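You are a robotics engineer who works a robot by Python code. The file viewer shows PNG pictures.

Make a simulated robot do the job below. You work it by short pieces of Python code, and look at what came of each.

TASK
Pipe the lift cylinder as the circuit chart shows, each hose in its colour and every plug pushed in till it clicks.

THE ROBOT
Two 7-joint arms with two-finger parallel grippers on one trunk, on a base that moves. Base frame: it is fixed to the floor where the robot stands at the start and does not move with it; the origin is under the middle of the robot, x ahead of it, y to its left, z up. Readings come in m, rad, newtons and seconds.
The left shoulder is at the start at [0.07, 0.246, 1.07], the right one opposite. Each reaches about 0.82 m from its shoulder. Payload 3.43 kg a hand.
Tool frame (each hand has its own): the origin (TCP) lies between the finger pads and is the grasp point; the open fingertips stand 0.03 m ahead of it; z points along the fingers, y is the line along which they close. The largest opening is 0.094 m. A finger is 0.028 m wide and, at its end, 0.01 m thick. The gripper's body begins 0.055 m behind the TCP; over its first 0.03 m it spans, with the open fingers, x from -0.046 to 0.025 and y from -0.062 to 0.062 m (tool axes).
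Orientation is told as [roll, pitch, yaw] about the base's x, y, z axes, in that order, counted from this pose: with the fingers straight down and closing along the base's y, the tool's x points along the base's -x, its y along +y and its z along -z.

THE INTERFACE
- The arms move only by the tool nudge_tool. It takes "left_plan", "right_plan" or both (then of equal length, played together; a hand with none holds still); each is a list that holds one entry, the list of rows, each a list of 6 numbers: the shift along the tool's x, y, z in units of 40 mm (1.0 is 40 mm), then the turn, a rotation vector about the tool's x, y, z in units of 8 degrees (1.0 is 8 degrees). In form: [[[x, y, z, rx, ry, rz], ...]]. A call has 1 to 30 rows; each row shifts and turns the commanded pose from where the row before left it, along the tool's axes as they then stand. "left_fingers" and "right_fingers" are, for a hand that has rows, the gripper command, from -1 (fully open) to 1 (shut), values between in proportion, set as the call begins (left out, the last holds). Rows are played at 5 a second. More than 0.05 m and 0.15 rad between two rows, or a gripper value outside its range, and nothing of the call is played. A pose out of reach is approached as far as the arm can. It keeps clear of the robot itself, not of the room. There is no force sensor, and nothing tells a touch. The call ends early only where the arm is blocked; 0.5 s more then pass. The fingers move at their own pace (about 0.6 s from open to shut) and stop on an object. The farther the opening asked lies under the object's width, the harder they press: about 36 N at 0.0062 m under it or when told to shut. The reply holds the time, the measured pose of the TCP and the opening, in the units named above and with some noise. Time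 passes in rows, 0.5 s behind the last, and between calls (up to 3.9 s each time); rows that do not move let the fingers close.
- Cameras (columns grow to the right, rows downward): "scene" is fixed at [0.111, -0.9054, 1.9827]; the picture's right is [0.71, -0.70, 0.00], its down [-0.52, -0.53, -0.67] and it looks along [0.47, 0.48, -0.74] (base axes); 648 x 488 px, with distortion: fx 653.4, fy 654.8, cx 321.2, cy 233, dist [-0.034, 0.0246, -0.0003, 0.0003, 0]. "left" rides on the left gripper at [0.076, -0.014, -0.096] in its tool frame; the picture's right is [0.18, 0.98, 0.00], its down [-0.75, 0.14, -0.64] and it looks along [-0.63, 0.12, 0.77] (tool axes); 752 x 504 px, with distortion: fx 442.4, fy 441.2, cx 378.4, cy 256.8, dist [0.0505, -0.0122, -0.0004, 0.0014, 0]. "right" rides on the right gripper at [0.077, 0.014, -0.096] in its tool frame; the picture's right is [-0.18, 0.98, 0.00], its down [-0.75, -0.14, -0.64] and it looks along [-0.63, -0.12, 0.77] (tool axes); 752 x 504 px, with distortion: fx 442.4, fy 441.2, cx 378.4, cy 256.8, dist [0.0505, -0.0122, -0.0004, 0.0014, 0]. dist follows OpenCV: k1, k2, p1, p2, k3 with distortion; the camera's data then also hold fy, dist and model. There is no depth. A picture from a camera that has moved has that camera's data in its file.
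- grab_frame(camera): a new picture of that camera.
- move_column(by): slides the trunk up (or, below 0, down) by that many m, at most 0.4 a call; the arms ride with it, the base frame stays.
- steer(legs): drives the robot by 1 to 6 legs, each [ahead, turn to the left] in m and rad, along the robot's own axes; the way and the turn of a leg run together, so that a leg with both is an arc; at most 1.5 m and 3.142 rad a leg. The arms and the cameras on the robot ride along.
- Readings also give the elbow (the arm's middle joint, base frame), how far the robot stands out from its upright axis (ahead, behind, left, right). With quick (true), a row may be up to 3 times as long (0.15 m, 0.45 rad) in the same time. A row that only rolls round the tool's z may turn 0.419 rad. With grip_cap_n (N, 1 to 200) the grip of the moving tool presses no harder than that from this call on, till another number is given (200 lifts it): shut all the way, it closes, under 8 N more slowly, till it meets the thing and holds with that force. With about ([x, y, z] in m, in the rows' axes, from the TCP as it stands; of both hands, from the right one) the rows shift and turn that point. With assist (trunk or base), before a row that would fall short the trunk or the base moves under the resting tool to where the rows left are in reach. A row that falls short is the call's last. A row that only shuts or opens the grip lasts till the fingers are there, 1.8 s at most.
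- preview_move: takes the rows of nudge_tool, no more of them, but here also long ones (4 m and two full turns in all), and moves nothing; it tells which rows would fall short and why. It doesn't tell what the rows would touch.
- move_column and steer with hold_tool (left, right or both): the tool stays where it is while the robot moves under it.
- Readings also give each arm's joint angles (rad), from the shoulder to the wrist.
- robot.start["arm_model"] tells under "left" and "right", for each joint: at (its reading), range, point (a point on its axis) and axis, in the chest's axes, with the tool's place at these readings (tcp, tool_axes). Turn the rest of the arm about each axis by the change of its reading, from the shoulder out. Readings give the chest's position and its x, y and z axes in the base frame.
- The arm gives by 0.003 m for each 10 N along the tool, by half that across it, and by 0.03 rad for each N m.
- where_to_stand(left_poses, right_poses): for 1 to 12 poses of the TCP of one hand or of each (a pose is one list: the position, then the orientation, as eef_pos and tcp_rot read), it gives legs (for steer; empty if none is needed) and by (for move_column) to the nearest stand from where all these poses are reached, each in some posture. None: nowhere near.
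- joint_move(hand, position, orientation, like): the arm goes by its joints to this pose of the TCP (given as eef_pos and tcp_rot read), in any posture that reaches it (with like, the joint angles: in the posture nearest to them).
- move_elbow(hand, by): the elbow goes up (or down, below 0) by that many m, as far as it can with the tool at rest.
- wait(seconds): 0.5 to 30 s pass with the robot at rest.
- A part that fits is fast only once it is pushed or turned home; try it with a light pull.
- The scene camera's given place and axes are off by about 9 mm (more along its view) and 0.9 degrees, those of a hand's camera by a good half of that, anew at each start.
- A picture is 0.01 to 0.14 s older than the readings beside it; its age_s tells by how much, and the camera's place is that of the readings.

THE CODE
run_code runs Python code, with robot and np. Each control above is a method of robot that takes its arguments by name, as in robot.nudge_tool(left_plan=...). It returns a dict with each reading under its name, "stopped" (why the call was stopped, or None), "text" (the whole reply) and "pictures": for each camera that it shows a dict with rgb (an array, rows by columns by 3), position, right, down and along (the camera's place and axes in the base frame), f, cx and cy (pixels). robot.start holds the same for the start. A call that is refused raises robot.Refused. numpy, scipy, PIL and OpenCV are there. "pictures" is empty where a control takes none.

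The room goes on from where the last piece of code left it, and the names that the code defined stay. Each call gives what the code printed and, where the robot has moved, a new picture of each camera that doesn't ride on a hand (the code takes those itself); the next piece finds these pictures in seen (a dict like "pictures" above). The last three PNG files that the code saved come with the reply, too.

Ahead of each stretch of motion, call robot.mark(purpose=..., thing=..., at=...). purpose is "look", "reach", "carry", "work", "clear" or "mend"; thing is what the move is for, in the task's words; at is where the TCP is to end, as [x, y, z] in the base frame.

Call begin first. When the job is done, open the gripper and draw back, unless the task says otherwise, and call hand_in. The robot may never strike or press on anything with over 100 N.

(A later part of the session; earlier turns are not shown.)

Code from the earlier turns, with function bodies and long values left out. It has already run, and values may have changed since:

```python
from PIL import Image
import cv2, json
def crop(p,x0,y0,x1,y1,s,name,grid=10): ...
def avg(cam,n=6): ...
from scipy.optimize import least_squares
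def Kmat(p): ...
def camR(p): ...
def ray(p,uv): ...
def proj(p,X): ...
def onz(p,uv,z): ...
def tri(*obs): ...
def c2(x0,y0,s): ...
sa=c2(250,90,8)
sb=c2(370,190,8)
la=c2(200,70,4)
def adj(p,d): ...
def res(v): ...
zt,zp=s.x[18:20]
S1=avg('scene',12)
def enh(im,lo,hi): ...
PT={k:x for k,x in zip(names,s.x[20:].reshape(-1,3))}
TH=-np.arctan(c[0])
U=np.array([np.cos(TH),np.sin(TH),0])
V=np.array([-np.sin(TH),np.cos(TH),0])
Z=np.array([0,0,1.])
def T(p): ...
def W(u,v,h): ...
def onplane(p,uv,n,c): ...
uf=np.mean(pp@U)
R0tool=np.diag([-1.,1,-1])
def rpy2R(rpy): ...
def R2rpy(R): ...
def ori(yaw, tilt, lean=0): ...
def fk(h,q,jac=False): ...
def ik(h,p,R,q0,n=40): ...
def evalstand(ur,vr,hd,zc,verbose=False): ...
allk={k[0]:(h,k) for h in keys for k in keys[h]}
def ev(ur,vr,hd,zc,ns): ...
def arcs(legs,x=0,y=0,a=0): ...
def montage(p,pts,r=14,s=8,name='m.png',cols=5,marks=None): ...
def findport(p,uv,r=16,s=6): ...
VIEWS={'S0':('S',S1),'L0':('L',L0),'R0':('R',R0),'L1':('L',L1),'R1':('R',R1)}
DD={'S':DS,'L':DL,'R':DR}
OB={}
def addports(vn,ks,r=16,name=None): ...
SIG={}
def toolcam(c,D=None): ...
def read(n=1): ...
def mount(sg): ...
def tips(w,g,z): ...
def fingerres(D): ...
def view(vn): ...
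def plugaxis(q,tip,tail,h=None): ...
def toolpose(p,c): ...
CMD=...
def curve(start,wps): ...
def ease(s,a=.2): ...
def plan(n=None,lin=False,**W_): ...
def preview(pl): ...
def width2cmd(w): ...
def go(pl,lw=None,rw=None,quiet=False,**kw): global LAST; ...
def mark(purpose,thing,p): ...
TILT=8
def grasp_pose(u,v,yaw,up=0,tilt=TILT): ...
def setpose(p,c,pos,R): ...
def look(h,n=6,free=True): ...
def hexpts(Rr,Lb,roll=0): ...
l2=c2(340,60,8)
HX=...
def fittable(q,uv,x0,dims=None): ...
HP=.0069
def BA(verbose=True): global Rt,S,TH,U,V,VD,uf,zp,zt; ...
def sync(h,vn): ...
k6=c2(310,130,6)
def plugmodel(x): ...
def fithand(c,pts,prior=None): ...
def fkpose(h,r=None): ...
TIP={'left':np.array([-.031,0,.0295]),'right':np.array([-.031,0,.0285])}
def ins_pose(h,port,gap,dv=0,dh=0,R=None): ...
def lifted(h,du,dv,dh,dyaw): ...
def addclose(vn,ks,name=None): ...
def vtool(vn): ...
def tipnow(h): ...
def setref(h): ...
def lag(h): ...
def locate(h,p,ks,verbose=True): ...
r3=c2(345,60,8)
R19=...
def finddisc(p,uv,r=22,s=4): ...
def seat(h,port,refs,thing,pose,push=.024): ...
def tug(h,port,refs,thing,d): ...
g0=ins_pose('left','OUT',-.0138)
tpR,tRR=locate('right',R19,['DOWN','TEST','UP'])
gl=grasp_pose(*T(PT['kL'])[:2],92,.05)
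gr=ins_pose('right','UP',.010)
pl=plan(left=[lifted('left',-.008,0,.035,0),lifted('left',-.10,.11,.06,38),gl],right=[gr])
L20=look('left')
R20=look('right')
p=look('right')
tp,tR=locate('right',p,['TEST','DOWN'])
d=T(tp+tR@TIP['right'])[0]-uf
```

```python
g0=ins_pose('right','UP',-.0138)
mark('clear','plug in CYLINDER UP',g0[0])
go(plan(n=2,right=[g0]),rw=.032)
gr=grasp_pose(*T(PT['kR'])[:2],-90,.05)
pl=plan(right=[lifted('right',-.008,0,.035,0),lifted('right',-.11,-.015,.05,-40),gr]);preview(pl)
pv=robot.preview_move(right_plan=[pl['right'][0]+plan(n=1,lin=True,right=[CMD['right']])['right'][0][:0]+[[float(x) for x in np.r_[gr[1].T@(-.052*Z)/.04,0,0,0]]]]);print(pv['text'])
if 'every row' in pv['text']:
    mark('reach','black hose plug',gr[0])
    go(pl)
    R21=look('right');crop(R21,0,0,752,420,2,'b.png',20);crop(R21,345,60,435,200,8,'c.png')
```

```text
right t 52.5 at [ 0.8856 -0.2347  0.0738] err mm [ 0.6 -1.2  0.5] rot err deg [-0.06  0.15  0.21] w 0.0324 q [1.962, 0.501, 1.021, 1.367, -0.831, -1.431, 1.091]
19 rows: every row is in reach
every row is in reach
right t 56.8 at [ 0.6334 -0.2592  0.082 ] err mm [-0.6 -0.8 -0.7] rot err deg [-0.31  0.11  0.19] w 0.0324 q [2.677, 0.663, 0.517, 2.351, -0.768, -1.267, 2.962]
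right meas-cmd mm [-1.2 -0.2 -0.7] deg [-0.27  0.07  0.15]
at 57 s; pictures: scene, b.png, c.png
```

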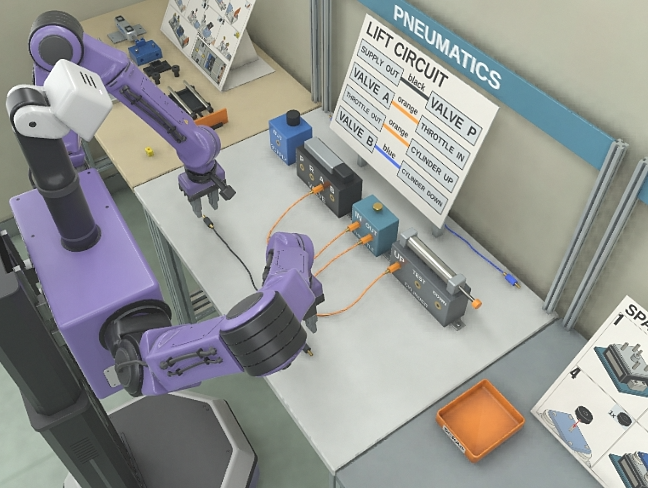

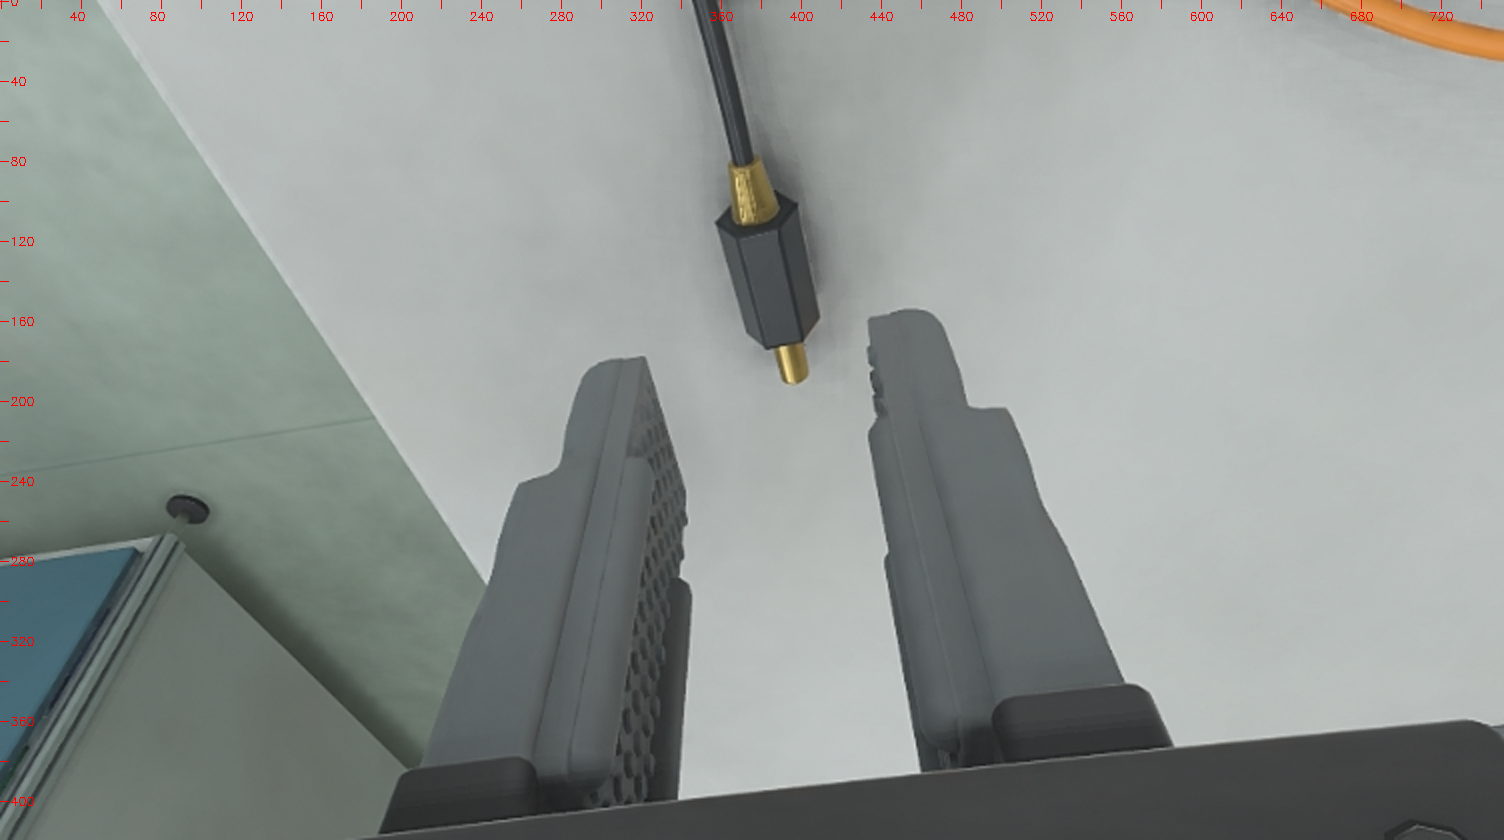

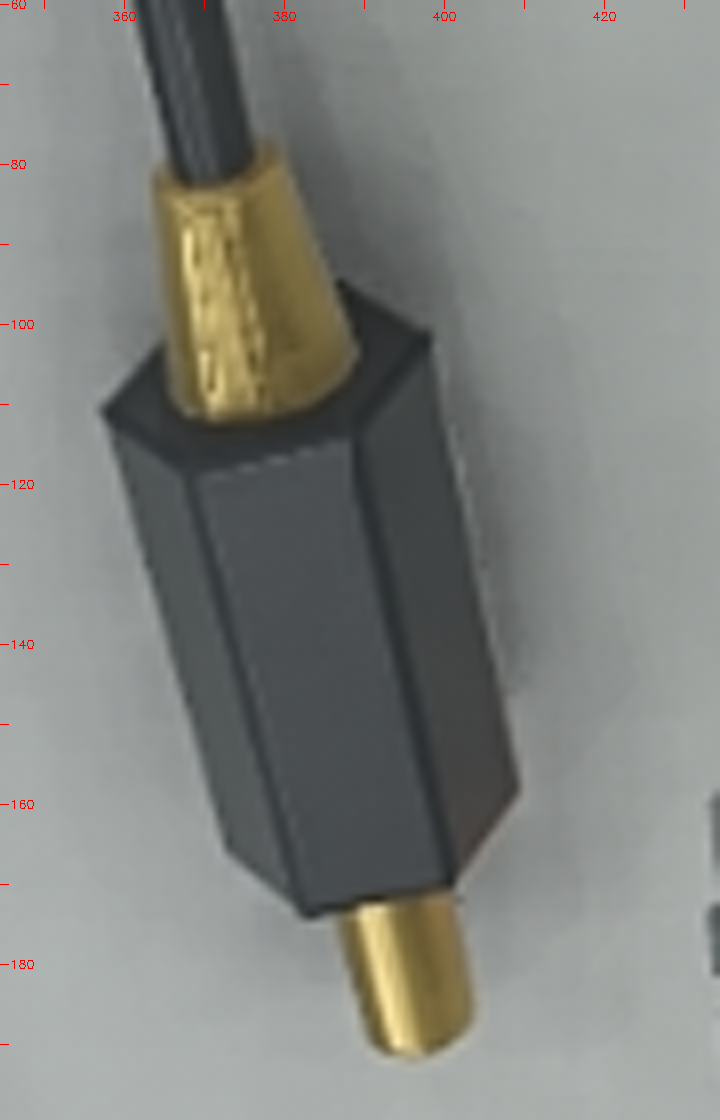

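```python
VIEWS['L20']=('L',L20);VIEWS['R21']=('R',R21)
HX['L20']=np.array([l2(*p) for p in[(242,276),(316,369),(478,398),(555,345),(151,712),(218,806),(363,832),(433,768)]])
HX['R21']=np.array([r3(*p) for p in[(100,410),(187,474),(355,437),(433,337),(226,850),(304,919),(453,888),(521,790)]])
xl,e=fittable(view('L20'),HX['L20'],np.r_[T(PT['kL'])[:2],1.6]);print(xl,np.degrees(xl[2]),e)
xr,e=fittable(view('R21'),HX['R21'],np.r_[T(PT['kR'])[:2],-1.6]);print(xr,np.degrees(xr[2]),e)
sync('left','L20');sync('right','R21')
gl=grasp_pose(xl[0],xl[1],np.degrees(xl[2]),-.0013);gr=grasp_pose(xr[0],xr[1],np.degrees(xr[2]),-.0005)
pl=plan(n=4,left=[gl],right=[gr]);preview(pl)
mark('reach','black hose plugs',gl[0])
go(pl)
L22=look('left');R22=look('right')
for h in CMD:print(h,T(CMD[h][0]),T(fkpose(h)[0]))
crop(L22,310,130,470,310,6,'a.png',10);crop(R22,310,130,470,310,6,'b.png',10)
```

```text
[0.6356 0.1569 1.5714 0.0079 0.0255] 90.0363251117937 0.3441920737324722
[ 0.634  -0.2661 -1.5285  0.0079  0.0255] -87.57757659804071 0.35542293680398984
4 rows: every row is in reach
left t 58.0 at [0.6382 0.1465 0.0335] err mm [ 2.6 -2.3  2.1] rot err deg [-0.21  0.45 -0.26] w 0.0324 q [2.786, 0.058, 0.281, 2.393, -0.401, -0.625, 2.538]
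right t 58.0 at [ 0.6339 -0.2603  0.0318] err mm [ 0.2 -2.3 -0.4] rot err deg [-0.07 -0.17 -0.13] w 0.0324 q [2.585, 0.548, 0.435, 2.349, -0.929, -1.038, 2.922]
left meas-cmd mm [ 1.7 -1.8  1.1] deg [-0.29  0.45 -0.25]
right meas-cmd mm [-0.2 -1.8  0.3] deg [ 0.01 -0.12 -0.21]
left [0.6356 0.1488 0.0314] [0.6366 0.1483 0.0331]
right [ 0.6337 -0.258   0.0322] [ 0.6332 -0.2584  0.0323]
at 58 s; pictures: scene, a.png, b.png
```

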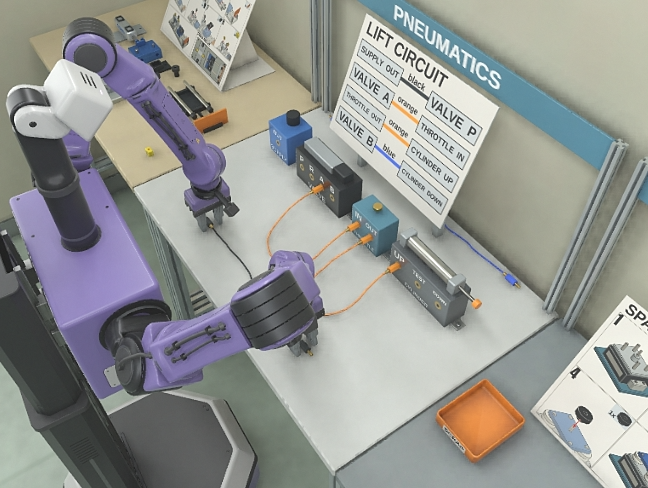

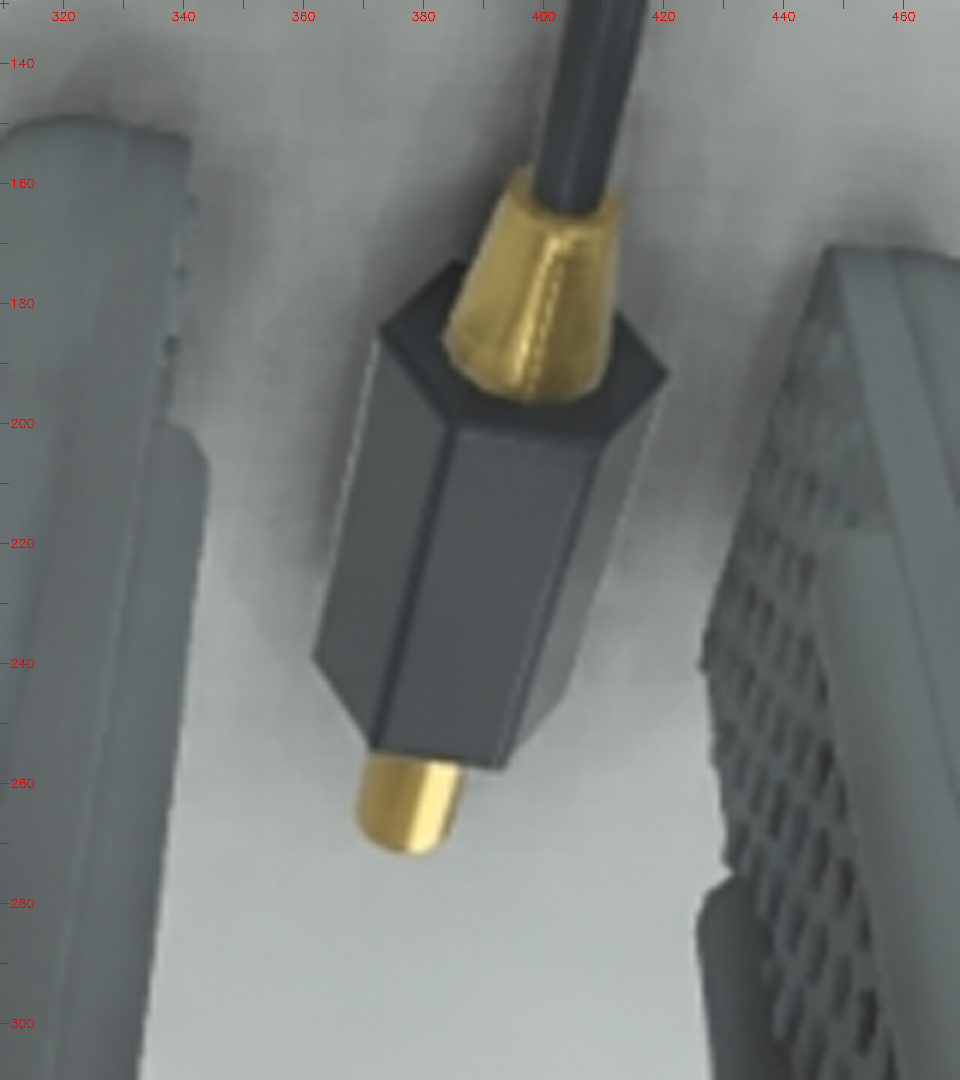

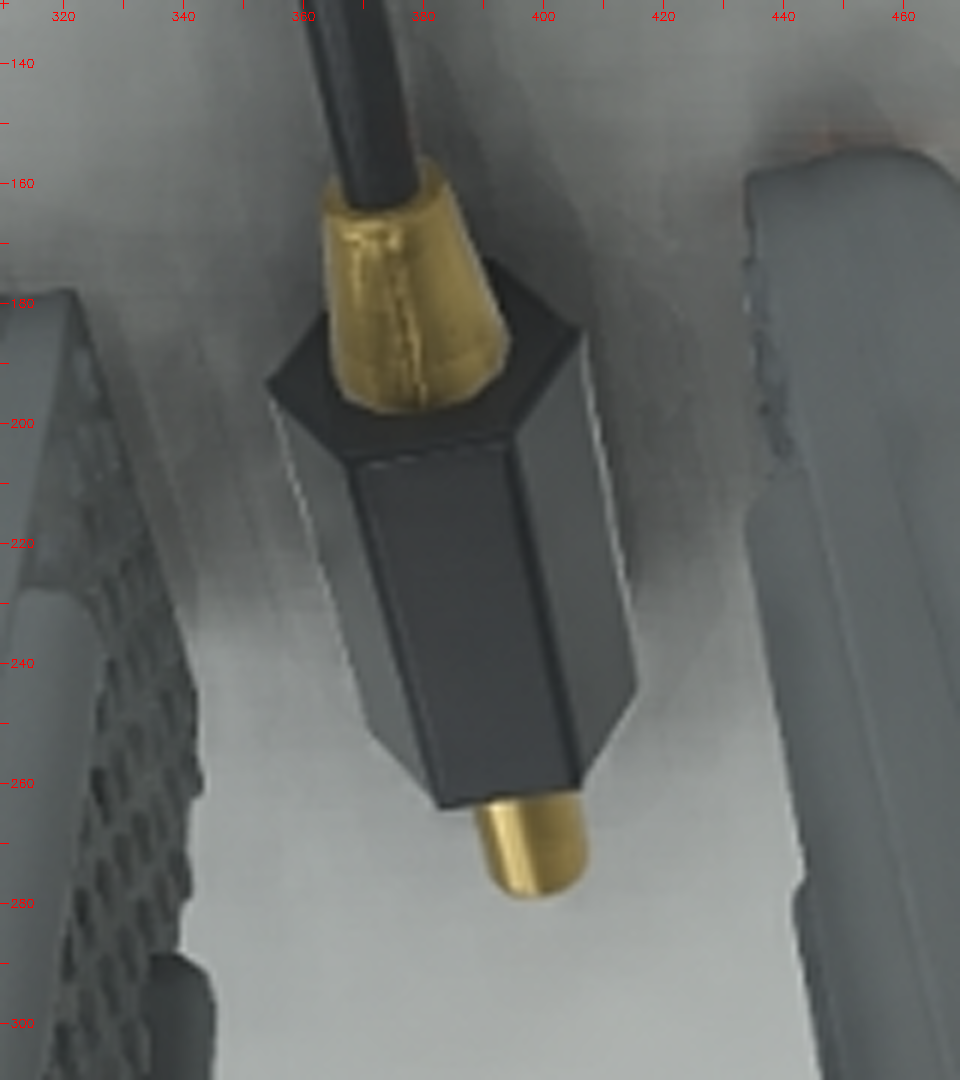

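```python
HX['L22']=np.array([k6(*p) for p in[(378,332),(449,425),(606,441),(668,373),(313,657),(372,752),(505,771),(565,695)]])
HX['R22']=np.array([k6(*p) for p in[(265,383),(348,464),(510,438),(582,330),(370,733),(440,811),(582,790),(638,688)]])
fithand('L',dict(enumerate(HX['L22'])));fithand('R',dict(enumerate(HX['R22'])))
go(plan(n=3,left=[(CMD['left'][0]-.0012*Z,CMD['left'][1])],right=[CMD['right']]),lw=0,rw=0)
for h in CMD:print(h,T(CMD[h][0]),T(fkpose(h)[0]))
TIP['left']=np.array([-.0316,0,.0287]);TIP['right']=np.array([-.0297,0,.0288])
gl=ins_pose('left','SUP',.012);gr=(W(.79,.025,.108),ori(0,TILT))
pl=plan(left=[lifted('left',.01,0,.035,-5),(W(.75,.21,.09),ori(42,TILT)),gl],right=[lifted('right',.005,.02,.04,5),(W(.71,-.12,.11),ori(-42,TILT)),gr]);preview(pl)
print(np.array([np.linalg.norm((a[0]+a[1]@[.02,0,.022])-(b[0]+b[1]@[.02,0,.022])) for a,b in zip([CMD['left']]+pl['left'][1],[CMD['right']]+pl['right'][1])]))
```

```text
L centre [-0.005   0.0015  0.0262] pitch,yaw,roll [ 0.3  0.1 -1.2] sd [0.0007 0.0002 0.001  0.0104 0.0053 0.0131] res 3.8 tip [-0.0317  0.0016  0.0301]
R centre [-0.0027  0.0001  0.0255] pitch,yaw,roll [ 0.3  0.2 -0.5] sd [0.0007 0.0001 0.0009 0.0101 0.0049 0.0123] res 1.2 tip [-0.0294  0.0002  0.0295]
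left t 59.1 at [0.6381 0.1466 0.033 ] err mm [ 2.5 -2.2  2.8] rot err deg [-0.21  0.45 -0.26] w 0.0146 q [2.784, 0.056, 0.281, 2.393, -0.403, -0.621, 2.536]
right t 59.1 at [ 0.6335 -0.2606  0.0318] err mm [-0.1 -2.5 -0.4] rot err deg [ 0.04 -0.17 -0.13] w 0.0142 q [2.585, 0.548, 0.433, 2.351, -0.932, -1.038, 2.922]
left [0.6356 0.1488 0.0302] [0.6366 0.1482 0.0324]
right [ 0.6337 -0.258   0.0322] [ 0.6325 -0.2591  0.0317]
15 rows: every row is in reach
[0.3734 0.37   0.3605 0.3476 0.3366 0.329  0.3231 0.3171 0.3092 0.2996 0.2896 0.2791 0.2683 0.259  0.2534 0.2515]
at 59 s; pictures: scene
```

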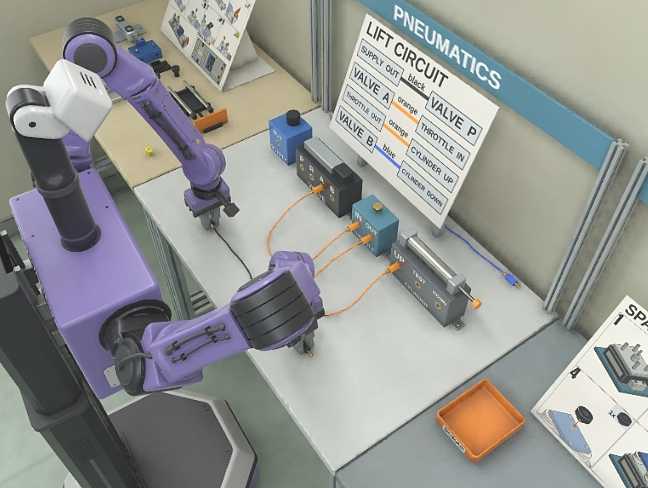

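```python
mark('carry','black hose to SUPPLY OUT',gl[0])
go(pl)
L23=look('left');R23=look('right')
crop(L23,0,0,752,420,2,'a.png',20);crop(R23,0,0,752,420,2,'b.png',20)
Image.fromarray(np.hstack([crop(enh(L23['rgb'],10,150),310,150,470,330,6,None,10),crop(enh(R23['rgb'],10,150),310,150,470,330,6,None,10)])).save('c.png')
```

```text
left t 62.7 at [0.8592 0.263  0.073 ] err mm [ 2.6 -2.  -1. ] rot err deg [-0.17  0.09 -0.15] w 0.0146 q [2.396, 0.737, 0.443, 1.649, -0.719, -1.161, 0.836]
right t 62.7 at [0.7885 0.0235 0.108 ] err mm [-1.5 -1.5 -0. ] rot err deg [ 0.17 -0.14  0.07] w 0.0142 q [2.044, -0.021, 1.15, 1.36, -0.705, -1.47, 1.6]
left meas-cmd mm [ 2.2 -1.5 -1.1] deg [-0.17  0.21 -0.04]
right meas-cmd mm [-0.8 -1.5  0.9] deg [ 0.14 -0.05  0.07]
at 63 s; pictures: scene, a.png, b.png, c.png
```

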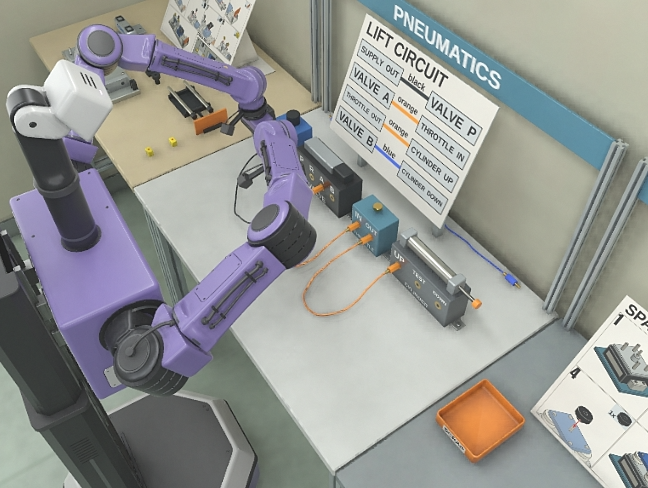

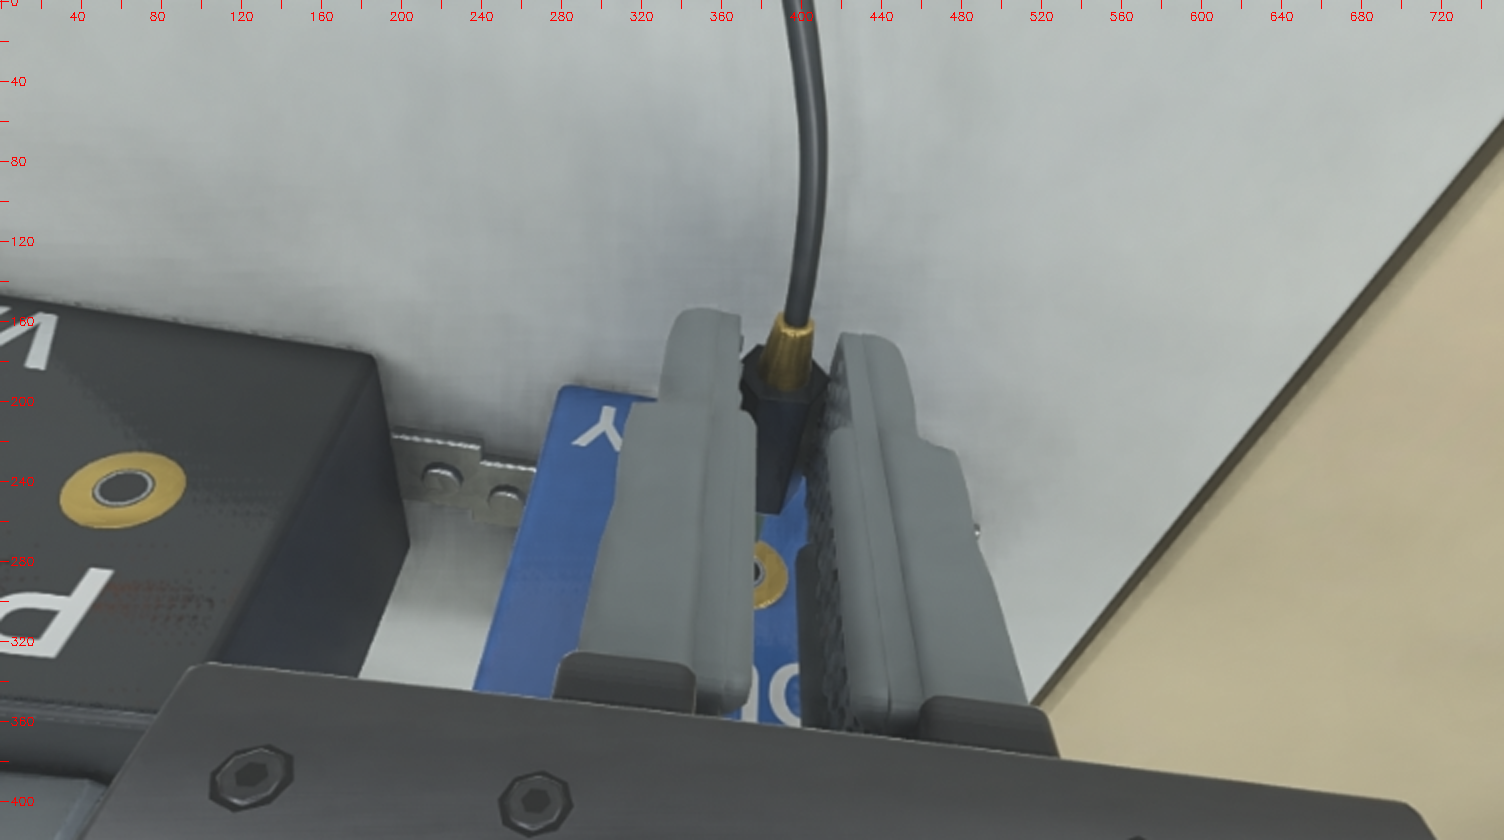

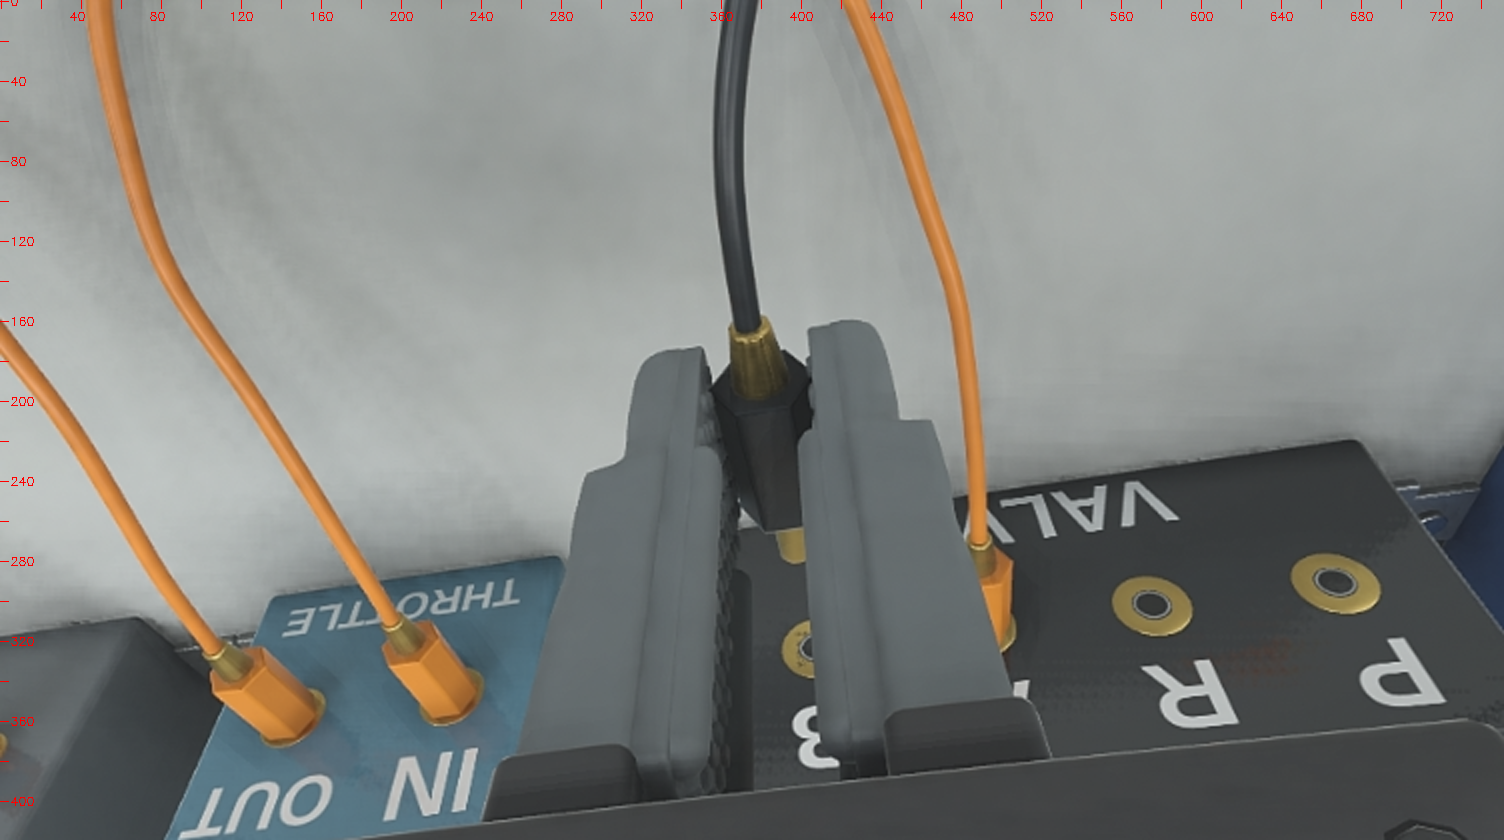

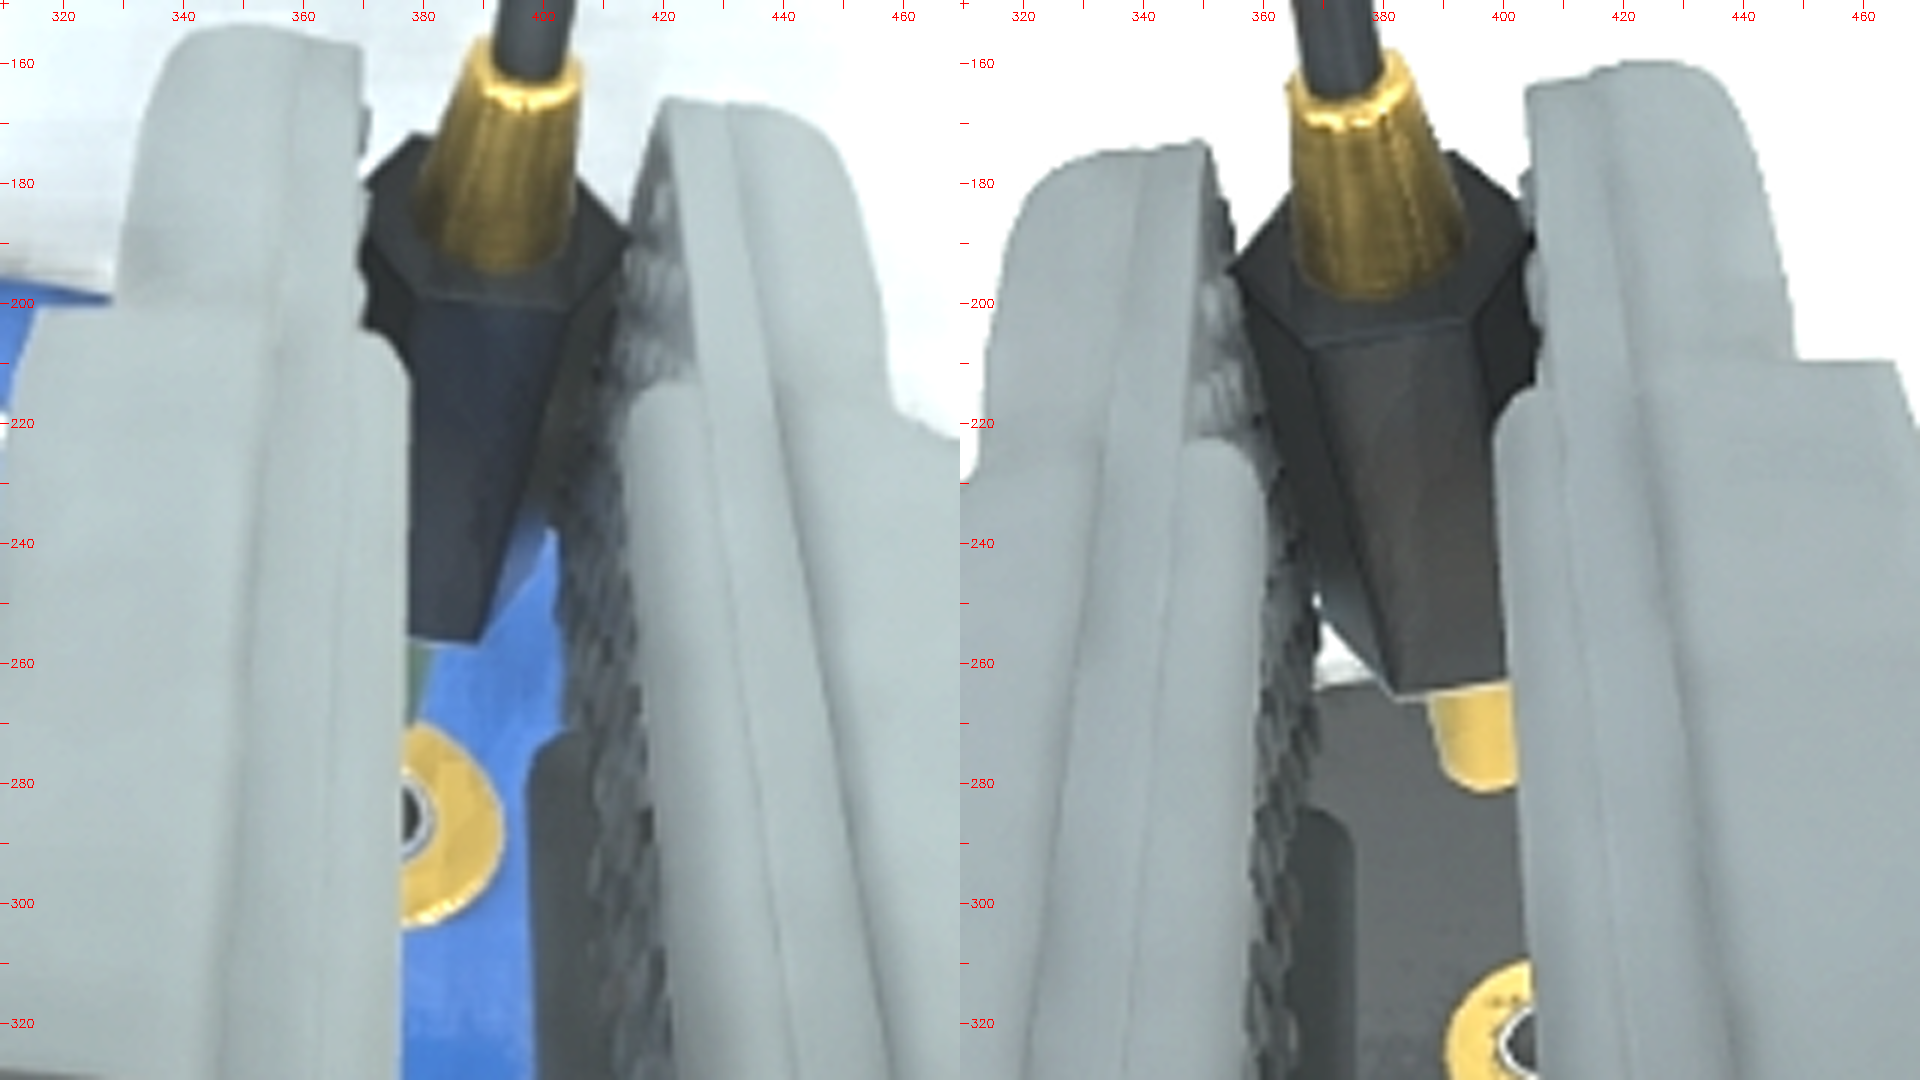

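```python
TIP['left']=np.array([-.0308,0,.0287]);TIP['right']=np.array([-.0300,0,.0288])
def ringedge(p,q,k,angs,R0=.0095):
    # sub-pixel outer edge of the brass ring along radial lines; returns pixel points
    im=p['rgb'].astype(np.float32);y=im[...,0]-im[...,2];out=[]
    for a in np.radians(angs):
        rs=np.linspace(R0-.003,R0+.003,41);uv=proj(q,PT[k]+np.outer(rs,np.cos(a)*V+np.sin(a)*Z)).astype(np.float32)
        v=cv2.remap(y,uv[None,:,0],uv[None,:,1],cv2.INTER_LINEAR)[0];hi=v[:6].mean();lo=v[-6:].mean()
        if hi-lo<20:continue
        i=np.argmax(v<(hi+lo)/2)
        if i<1:continue
        t=(v[i-1]-(hi+lo)/2)/(v[i-1]-v[i]);out.append(uv[i-1]*(1-t)+uv[i]*t)
    return np.array(out)
def ringfit(q,pts,R=None):
    X=np.array([T(onplane(q,uv,U,uf))[1:] for uv in pts])
    f=lambda x:np.linalg.norm(X-x[:2],axis=1)-(R or x[2])
    s_=least_squares(f,np.r_[X.mean(0),[] if R else [.0095]],x_scale=.001,loss='soft_l1',f_scale=.0002);return s_.x,np.abs(s_.fun).max()
tp,tR=locate('left',L23,['P']);q=adj(setpose(L23,'L',tp,tR),DD['L'])
xP,e=ringfit(q,ringedge(L23,q,'P',range(0,360,10)));print('P',xP,e,T(PT['P']))
pts=ringedge(L23,q,'SUP',range(-60,70,5));xS,e=ringfit(q,pts,xP[2]);print('SUP',xS,e,len(pts),T(PT['SUP']))
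cS=W(uf,*(xS-(xP[:2]-T(PT['P'])[1:])));print(proj(q,cS),proj(q,PT['SUP']))
VIEWS['L23']=('L',L23);VIEWS['R23']=('R',R23)
addclose('L23',['P']);addclose('R23',['P','R'])
OB[('L23','SUP')]=proj(q,cS);SIG[('L23','SUP')]=.5
BA(False)
tp,tR=vtool('L23');print('tip',T(tp+tR@TIP['left']),T(PT['SUP']),'fk',T(fkpose('left')[0]),'cam',T(tp))
```

```text
left seen ['P'] tip [0.894  0.2635 0.0495] depth mm -9.9 e mm [-0.1  1.2 -0.1]
P [0.1513 0.0502 0.0093] 9.011867330700925e-05 [0.9039 0.151  0.0499]
SUP [0.2641 0.0505] 0.00023829279230683578 26 [0.9039 0.2651 0.0499]
[368.8712 284.6841] [372.1855 284.626 ]
L23 P [ 61.3 243.3] [ 0.5 -3.7]
R23 P [667.3 290.4] [ 0.8 -0.8]
R23 R [575.5 301.8] [ 0.2 -0.6]
cost 25.3 zt,zp,uf [0.82   0.8699 0.9038] -9.77 sd [0.0007 0.0006 0.0014 0.0004]
S [ 0.0013  0.0044 -0.0124 -0.0144 -0.0037  0.0008] sd [0.0042 0.0045 0.0031 0.0029 0.0027 0.0024]
L [-0.0014 -0.0019 -0.0031 -0.0022 -0.0109  0.0023] sd [0.0004 0.0004 0.0006 0.002  0.0018 0.0012]
R [-0.0032 -0.0031  0.0046  0.0148  0.0068  0.001 ] sd [0.0004 0.0004 0.0006 0.0019 0.0017 0.0012]
finger res [-0.2 -0.2  0.2 -0.1 -1.   0.8  0.8  0.3 -1.4  0.5  0.2  0.2 -0.7 -0.3  0.9 -0.4 -0.1]
tip [0.8933 0.2637 0.0498] [0.9038 0.2642 0.0499] fk [0.8584 0.2647 0.0746] cam [0.8589 0.2638 0.074 ]
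at 63 s; pictures: none, as the robot has not moved
```

```python
def seat(h,port,refs,thing,pose,push=.024):
    CMD[h]=pose;setref(h)
    mark('work',thing,ins_pose(h,port,-.0145)[0])
    go(plan(n=4,**{h:[ins_pose(h,port,.005),ins_pose(h,port,-.0075)]}));lag(h)
    p=look(h);tp,tR=locate(h,p,refs);a=crop(p,310,150,470,330,5,None,10);d=T(tp+tR@TIP[h])[0]-uf
    if d>.0036:
        go(plan(n=4,**{h:[ins_pose(h,port,-push)]}));lag(h)
        p=look(h);tp,tR=locate(h,p,refs);a=np.hstack([a,crop(p,310,150,470,330,5,None,10)]);d=T(tp+tR@TIP[h])[0]-uf
    Image.fromarray(a).save('a.png');return d
d=seat('left','SUP',['P'],'black plug into SUPPLY OUT',(tp,tR))
if d>.0133:d2=tug('left','SUP',['P'],'plug in SUPPLY OUT',d)
```

```text
left t 64.0 at [0.8752 0.2647 0.0747] err mm [-1.6  0.5  0.6] rot err deg [ 0.17 -0.25 -0.23] w 0.0146 q [2.34, 0.714, 0.482, 1.571, -0.705, -1.18, 0.815]
left tip cmd [0.9113 0.2642 0.0499] depth mm 7.5 fk lag mm [-0.9  0.5  0.2]
left meas-cmd mm [-1.5  0.7  0.3] deg [ 0.17 -0.17 -0.17]
left seen ['P'] tip [0.9101 0.2646 0.0508] depth mm 6.3 e mm [-0.4  0.5 -0.2]
left t 65.2 at [0.8842 0.2642 0.0759] err mm [-9.1 -0.1  1.8] rot err deg [ 0.23  0.89 -0.4 ] w 0.0145 q [2.295, 0.682, 0.504, 1.497, -0.653, -1.216, 0.784]
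left tip cmd [0.9278 0.2642 0.0499] depth mm 24.0 fk lag mm [-7.  -0.3 -0.3]
left meas-cmd mm [-10.3   0.3   1.4] deg [ 0.24  0.94 -0.33]
left seen ['P'] tip [0.9171 0.2644 0.0507] depth mm 13.3 e mm [ 0.1 -0.   0. ]
left t 66.2 at [0.8813 0.2635 0.0751] err mm [ 2.5 -0.8  1. ] rot err deg [ 0.23 -0.88 -0.17] w 0.0145 q [2.342, 0.705, 0.475, 1.566, -0.707, -1.162, 0.806]
left tip cmd [0.9133 0.2642 0.0499] depth mm 9.5 fk lag mm [0.5 0.2 1.1]
left meas-cmd mm [2.6 0.  0.3] deg [ 0.18 -0.81 -0.13]
left seen ['P'] tip [0.9166 0.2645 0.0508] depth mm 12.9 e mm [0.2 0.4 0.2]
at 66 s; pictures: scene, a.png, b.png
```

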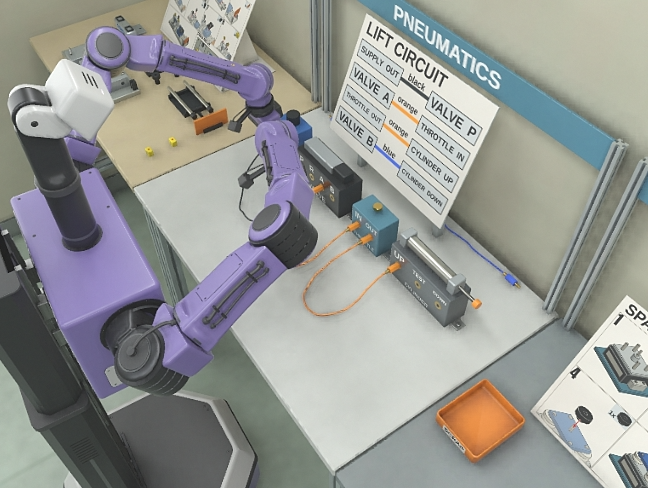

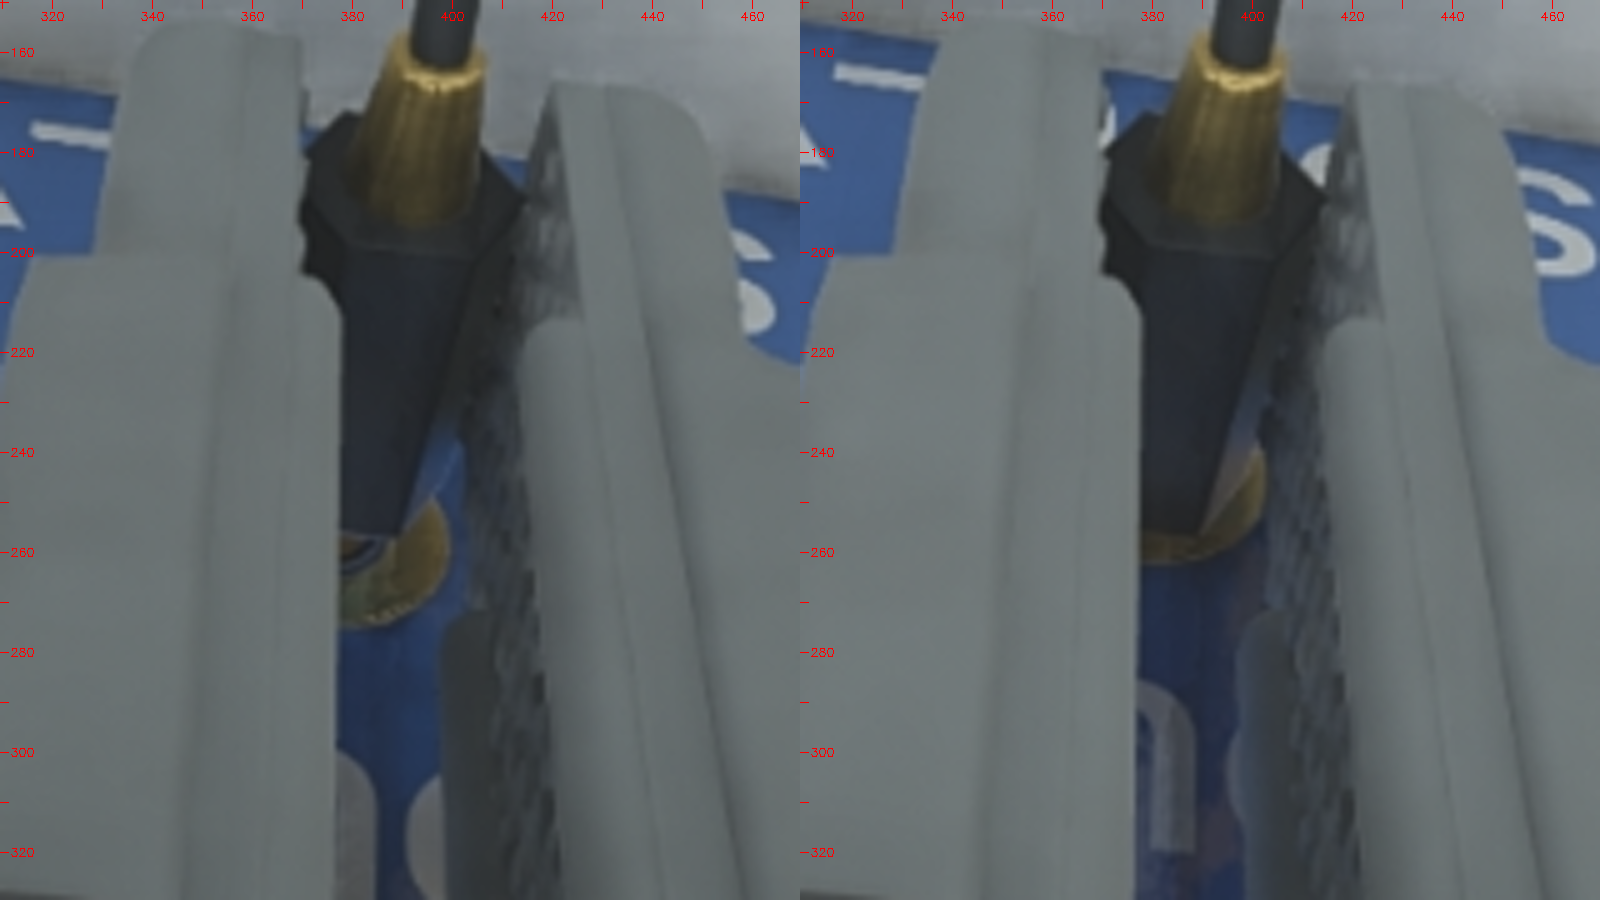

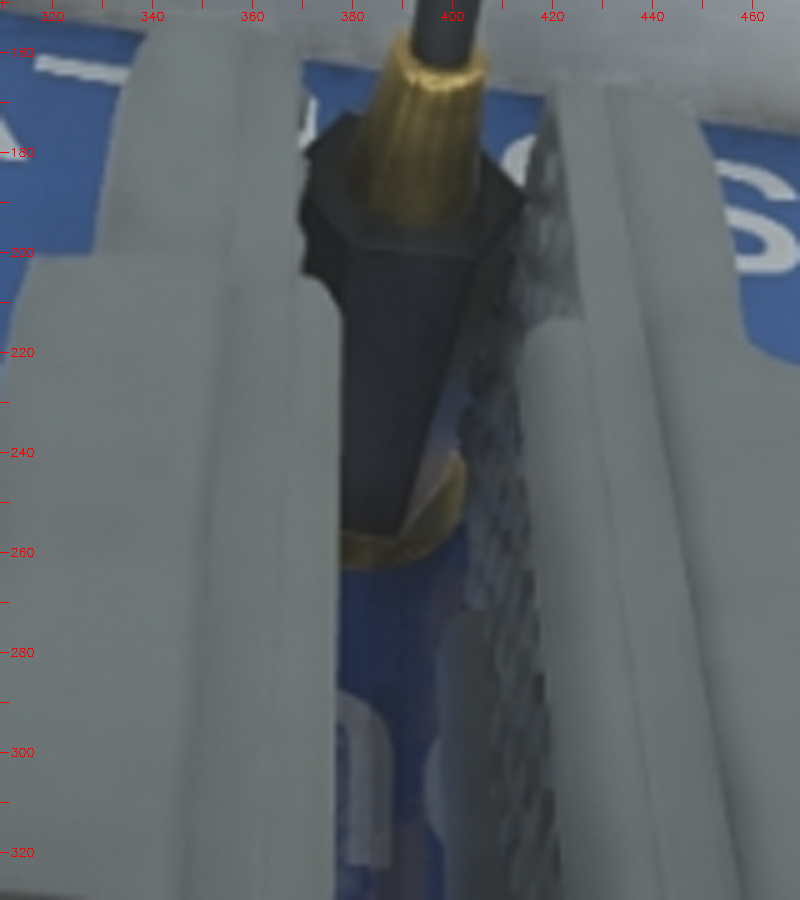

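```python
S=view('S0')
for n,uv,h_ in[('bR',sb(1130,718),HP),('tip',sb(1200,778),HP),('tail',sb(1068,662),HP),('bLtip',sa(638,207),HP),('edge',sb(630,205),0),('edge',sb(1395,890),0),('post',sb(1385,955),0),('leg',sb(530,380),0),('leg',sb(583,353),0)]:print(n,T(onz(S,uv,zt+h_)))
print('bR tri',tri((S,sb(1130,718)),(view('R1'),(100+921/3,110+757/3)),(view('L1'),(27,208))));PT['bR']=tri((S,sb(1130,718)),(view('R1'),(100+921/3,110+757/3)),(view('L1'),(27,208)))[0];print(T(PT['bR']))
print('chart BR',T(tri((S,(440,228)),(view('R1'),(100+1221/3,110+761/3)),(view('L1'),(76,195)))[0]))
print('rod end',T(tri((S,sb(852,911)),(view('R1'),(100+728/3,110+719/3)))[0]))
allk['blue']=('right',('blue',1.072,-.375,.033,-90,8,0));allk['Br']=('right',('Br',.885,.019,.075,0,8,0));allk['b2']=('right',('b2',.70,-.42,.033,-90,8,0))
allk['P']=('right',('P',.885,.151,.075,0,8,0));allk['DOWN']=('right',('DOWN',.885,-.366,.075,0,8,0));allk['hi']=('right',('hi',1.0,-.54,.66,-40,80,0));allk['hi2']=('right',('hi2',.68,-.5,.68,-60,80,0))
for s_,f in[(.05,.28),(.06,.3),(.07,.3),(.06,.35),(.08,.25)]:
    x,y,a=arcs([[s_,f]],.2738,-.077,-.229);t=T(np.array([x,y,0]));print(s_,f,t[:2],round(np.degrees(a-TH),1),ev(t[0],t[1],np.degrees(a-TH),1.07,['P','blue','Br','b2','DOWN','hi','hi2']))
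```

```text
bR [ 1.1102 -0.3871  0.0069]
tip [ 1.111  -0.4132  0.0069]
tail [ 1.1102 -0.3629  0.0069]
bLtip [1.1102 0.3221 0.0069]
edge [ 1.1322 -0.1554  0.    ]
edge [ 1.1322 -0.4682  0.    ]
post [ 1.1138 -0.4817  0.    ]
leg [ 1.0598 -0.1919  0.    ]
leg [ 1.0799 -0.1928  0.    ]
bR tri (array([ 1.0282, -0.5697,  0.8288]), [0.0011, 0.0011, 0.0003])
[ 1.1099 -0.3869  0.0088]
chart BR [ 1.0049 -0.2453  0.1159]
rod end [ 0.9325 -0.436   0.1131]
0.05 0.28 [ 0.3326 -0.0254] 12.7 {'P': 0.36, 'blue': 0.28, 'Br': 0.75, 'b2': 0.1, 'DOWN': 0.65, 'hi': 0.38, 'hi2': -8.15}
0.06 0.3 [ 0.3424 -0.024 ] 13.8 {'P': 0.4, 'blue': 0.59, 'Br': 0.79, 'b2': 0.08, 'DOWN': 0.06, 'hi': 0.34, 'hi2': -7.74}
0.07 0.3 [ 0.3523 -0.0231] 13.8 {'P': 0.42, 'blue': 0.72, 'Br': 0.8, 'b2': 0.05, 'DOWN': 0.08, 'hi': 0.11, 'hi2': -7.67}
0.06 0.35 [ 0.3422 -0.0225] 16.7 {'P': 0.48, 'blue': 0.71, 'Br': 0.81, 'b2': 0.06, 'DOWN': 0.11, 'hi': 0.08, 'hi2': -6.93}
0.08 0.25 [ 0.3625 -0.0241] 11.0 {'P': 0.35, 'blue': 0.72, 'Br': 0.74, 'b2': 0.04, 'DOWN': 0.55, 'hi': 0.37, 'hi2': -8.47}
at 66 s; pictures: none, as the robot has not moved
```

```python
def drawbox(img,q,X,col=(255,0,0),s=1,o=(0,0)):
    for uv in np.atleast_2d(proj(q,X)):cv2.circle(img,(int((uv[0]-o[0]+.5)*s),int((uv[1]-o[1]+.5)*s)),2,col,-1)
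tp0=np.array([.5428,.0823,1.1928]);tR0=R0tool
img=crop(S1,55,0,175,150,8,None)
g=np.array([[x,-.014,z] for x in np.arange(-.08,.141,.02) for z in np.arange(-.24,.041,.02)])
drawbox(img,S,g@tR0.T+tp0,s=8,o=(55,0))
drawbox(img,S,np.array([[0,0,0],[.076,-.014,-.096],[0,0,-.19]])@tR0.T+tp0,(0,255,0),s=8,o=(55,0))
Image.fromarray(img).save('a.png')
for uv in[(68.5,92),(70,84),(76,80),(85,98),(88,88),(80,72)]:
    print(uv,tR0.T@(onplane(S,uv,np.array([0,1.,0]),tp0[1]-.014)-tp0))
print('chart TR',T(onplane(S,(499.5,107),V,-.245)))
```

```text
(68.5, 92) [ 0.1014 -0.014  -0.111 ]
(70, 84) [ 0.0942 -0.014  -0.1241]
(76, 80) [ 0.0817 -0.014  -0.1262]
(85, 98) [ 0.0765 -0.014  -0.085 ]
(88, 88) [ 0.0655 -0.014  -0.101 ]
(80, 72) [ 0.0704 -0.014  -0.1372]
chart TR [ 1.1082 -0.245   0.3951]
at 66 s; pictures: a.png
```

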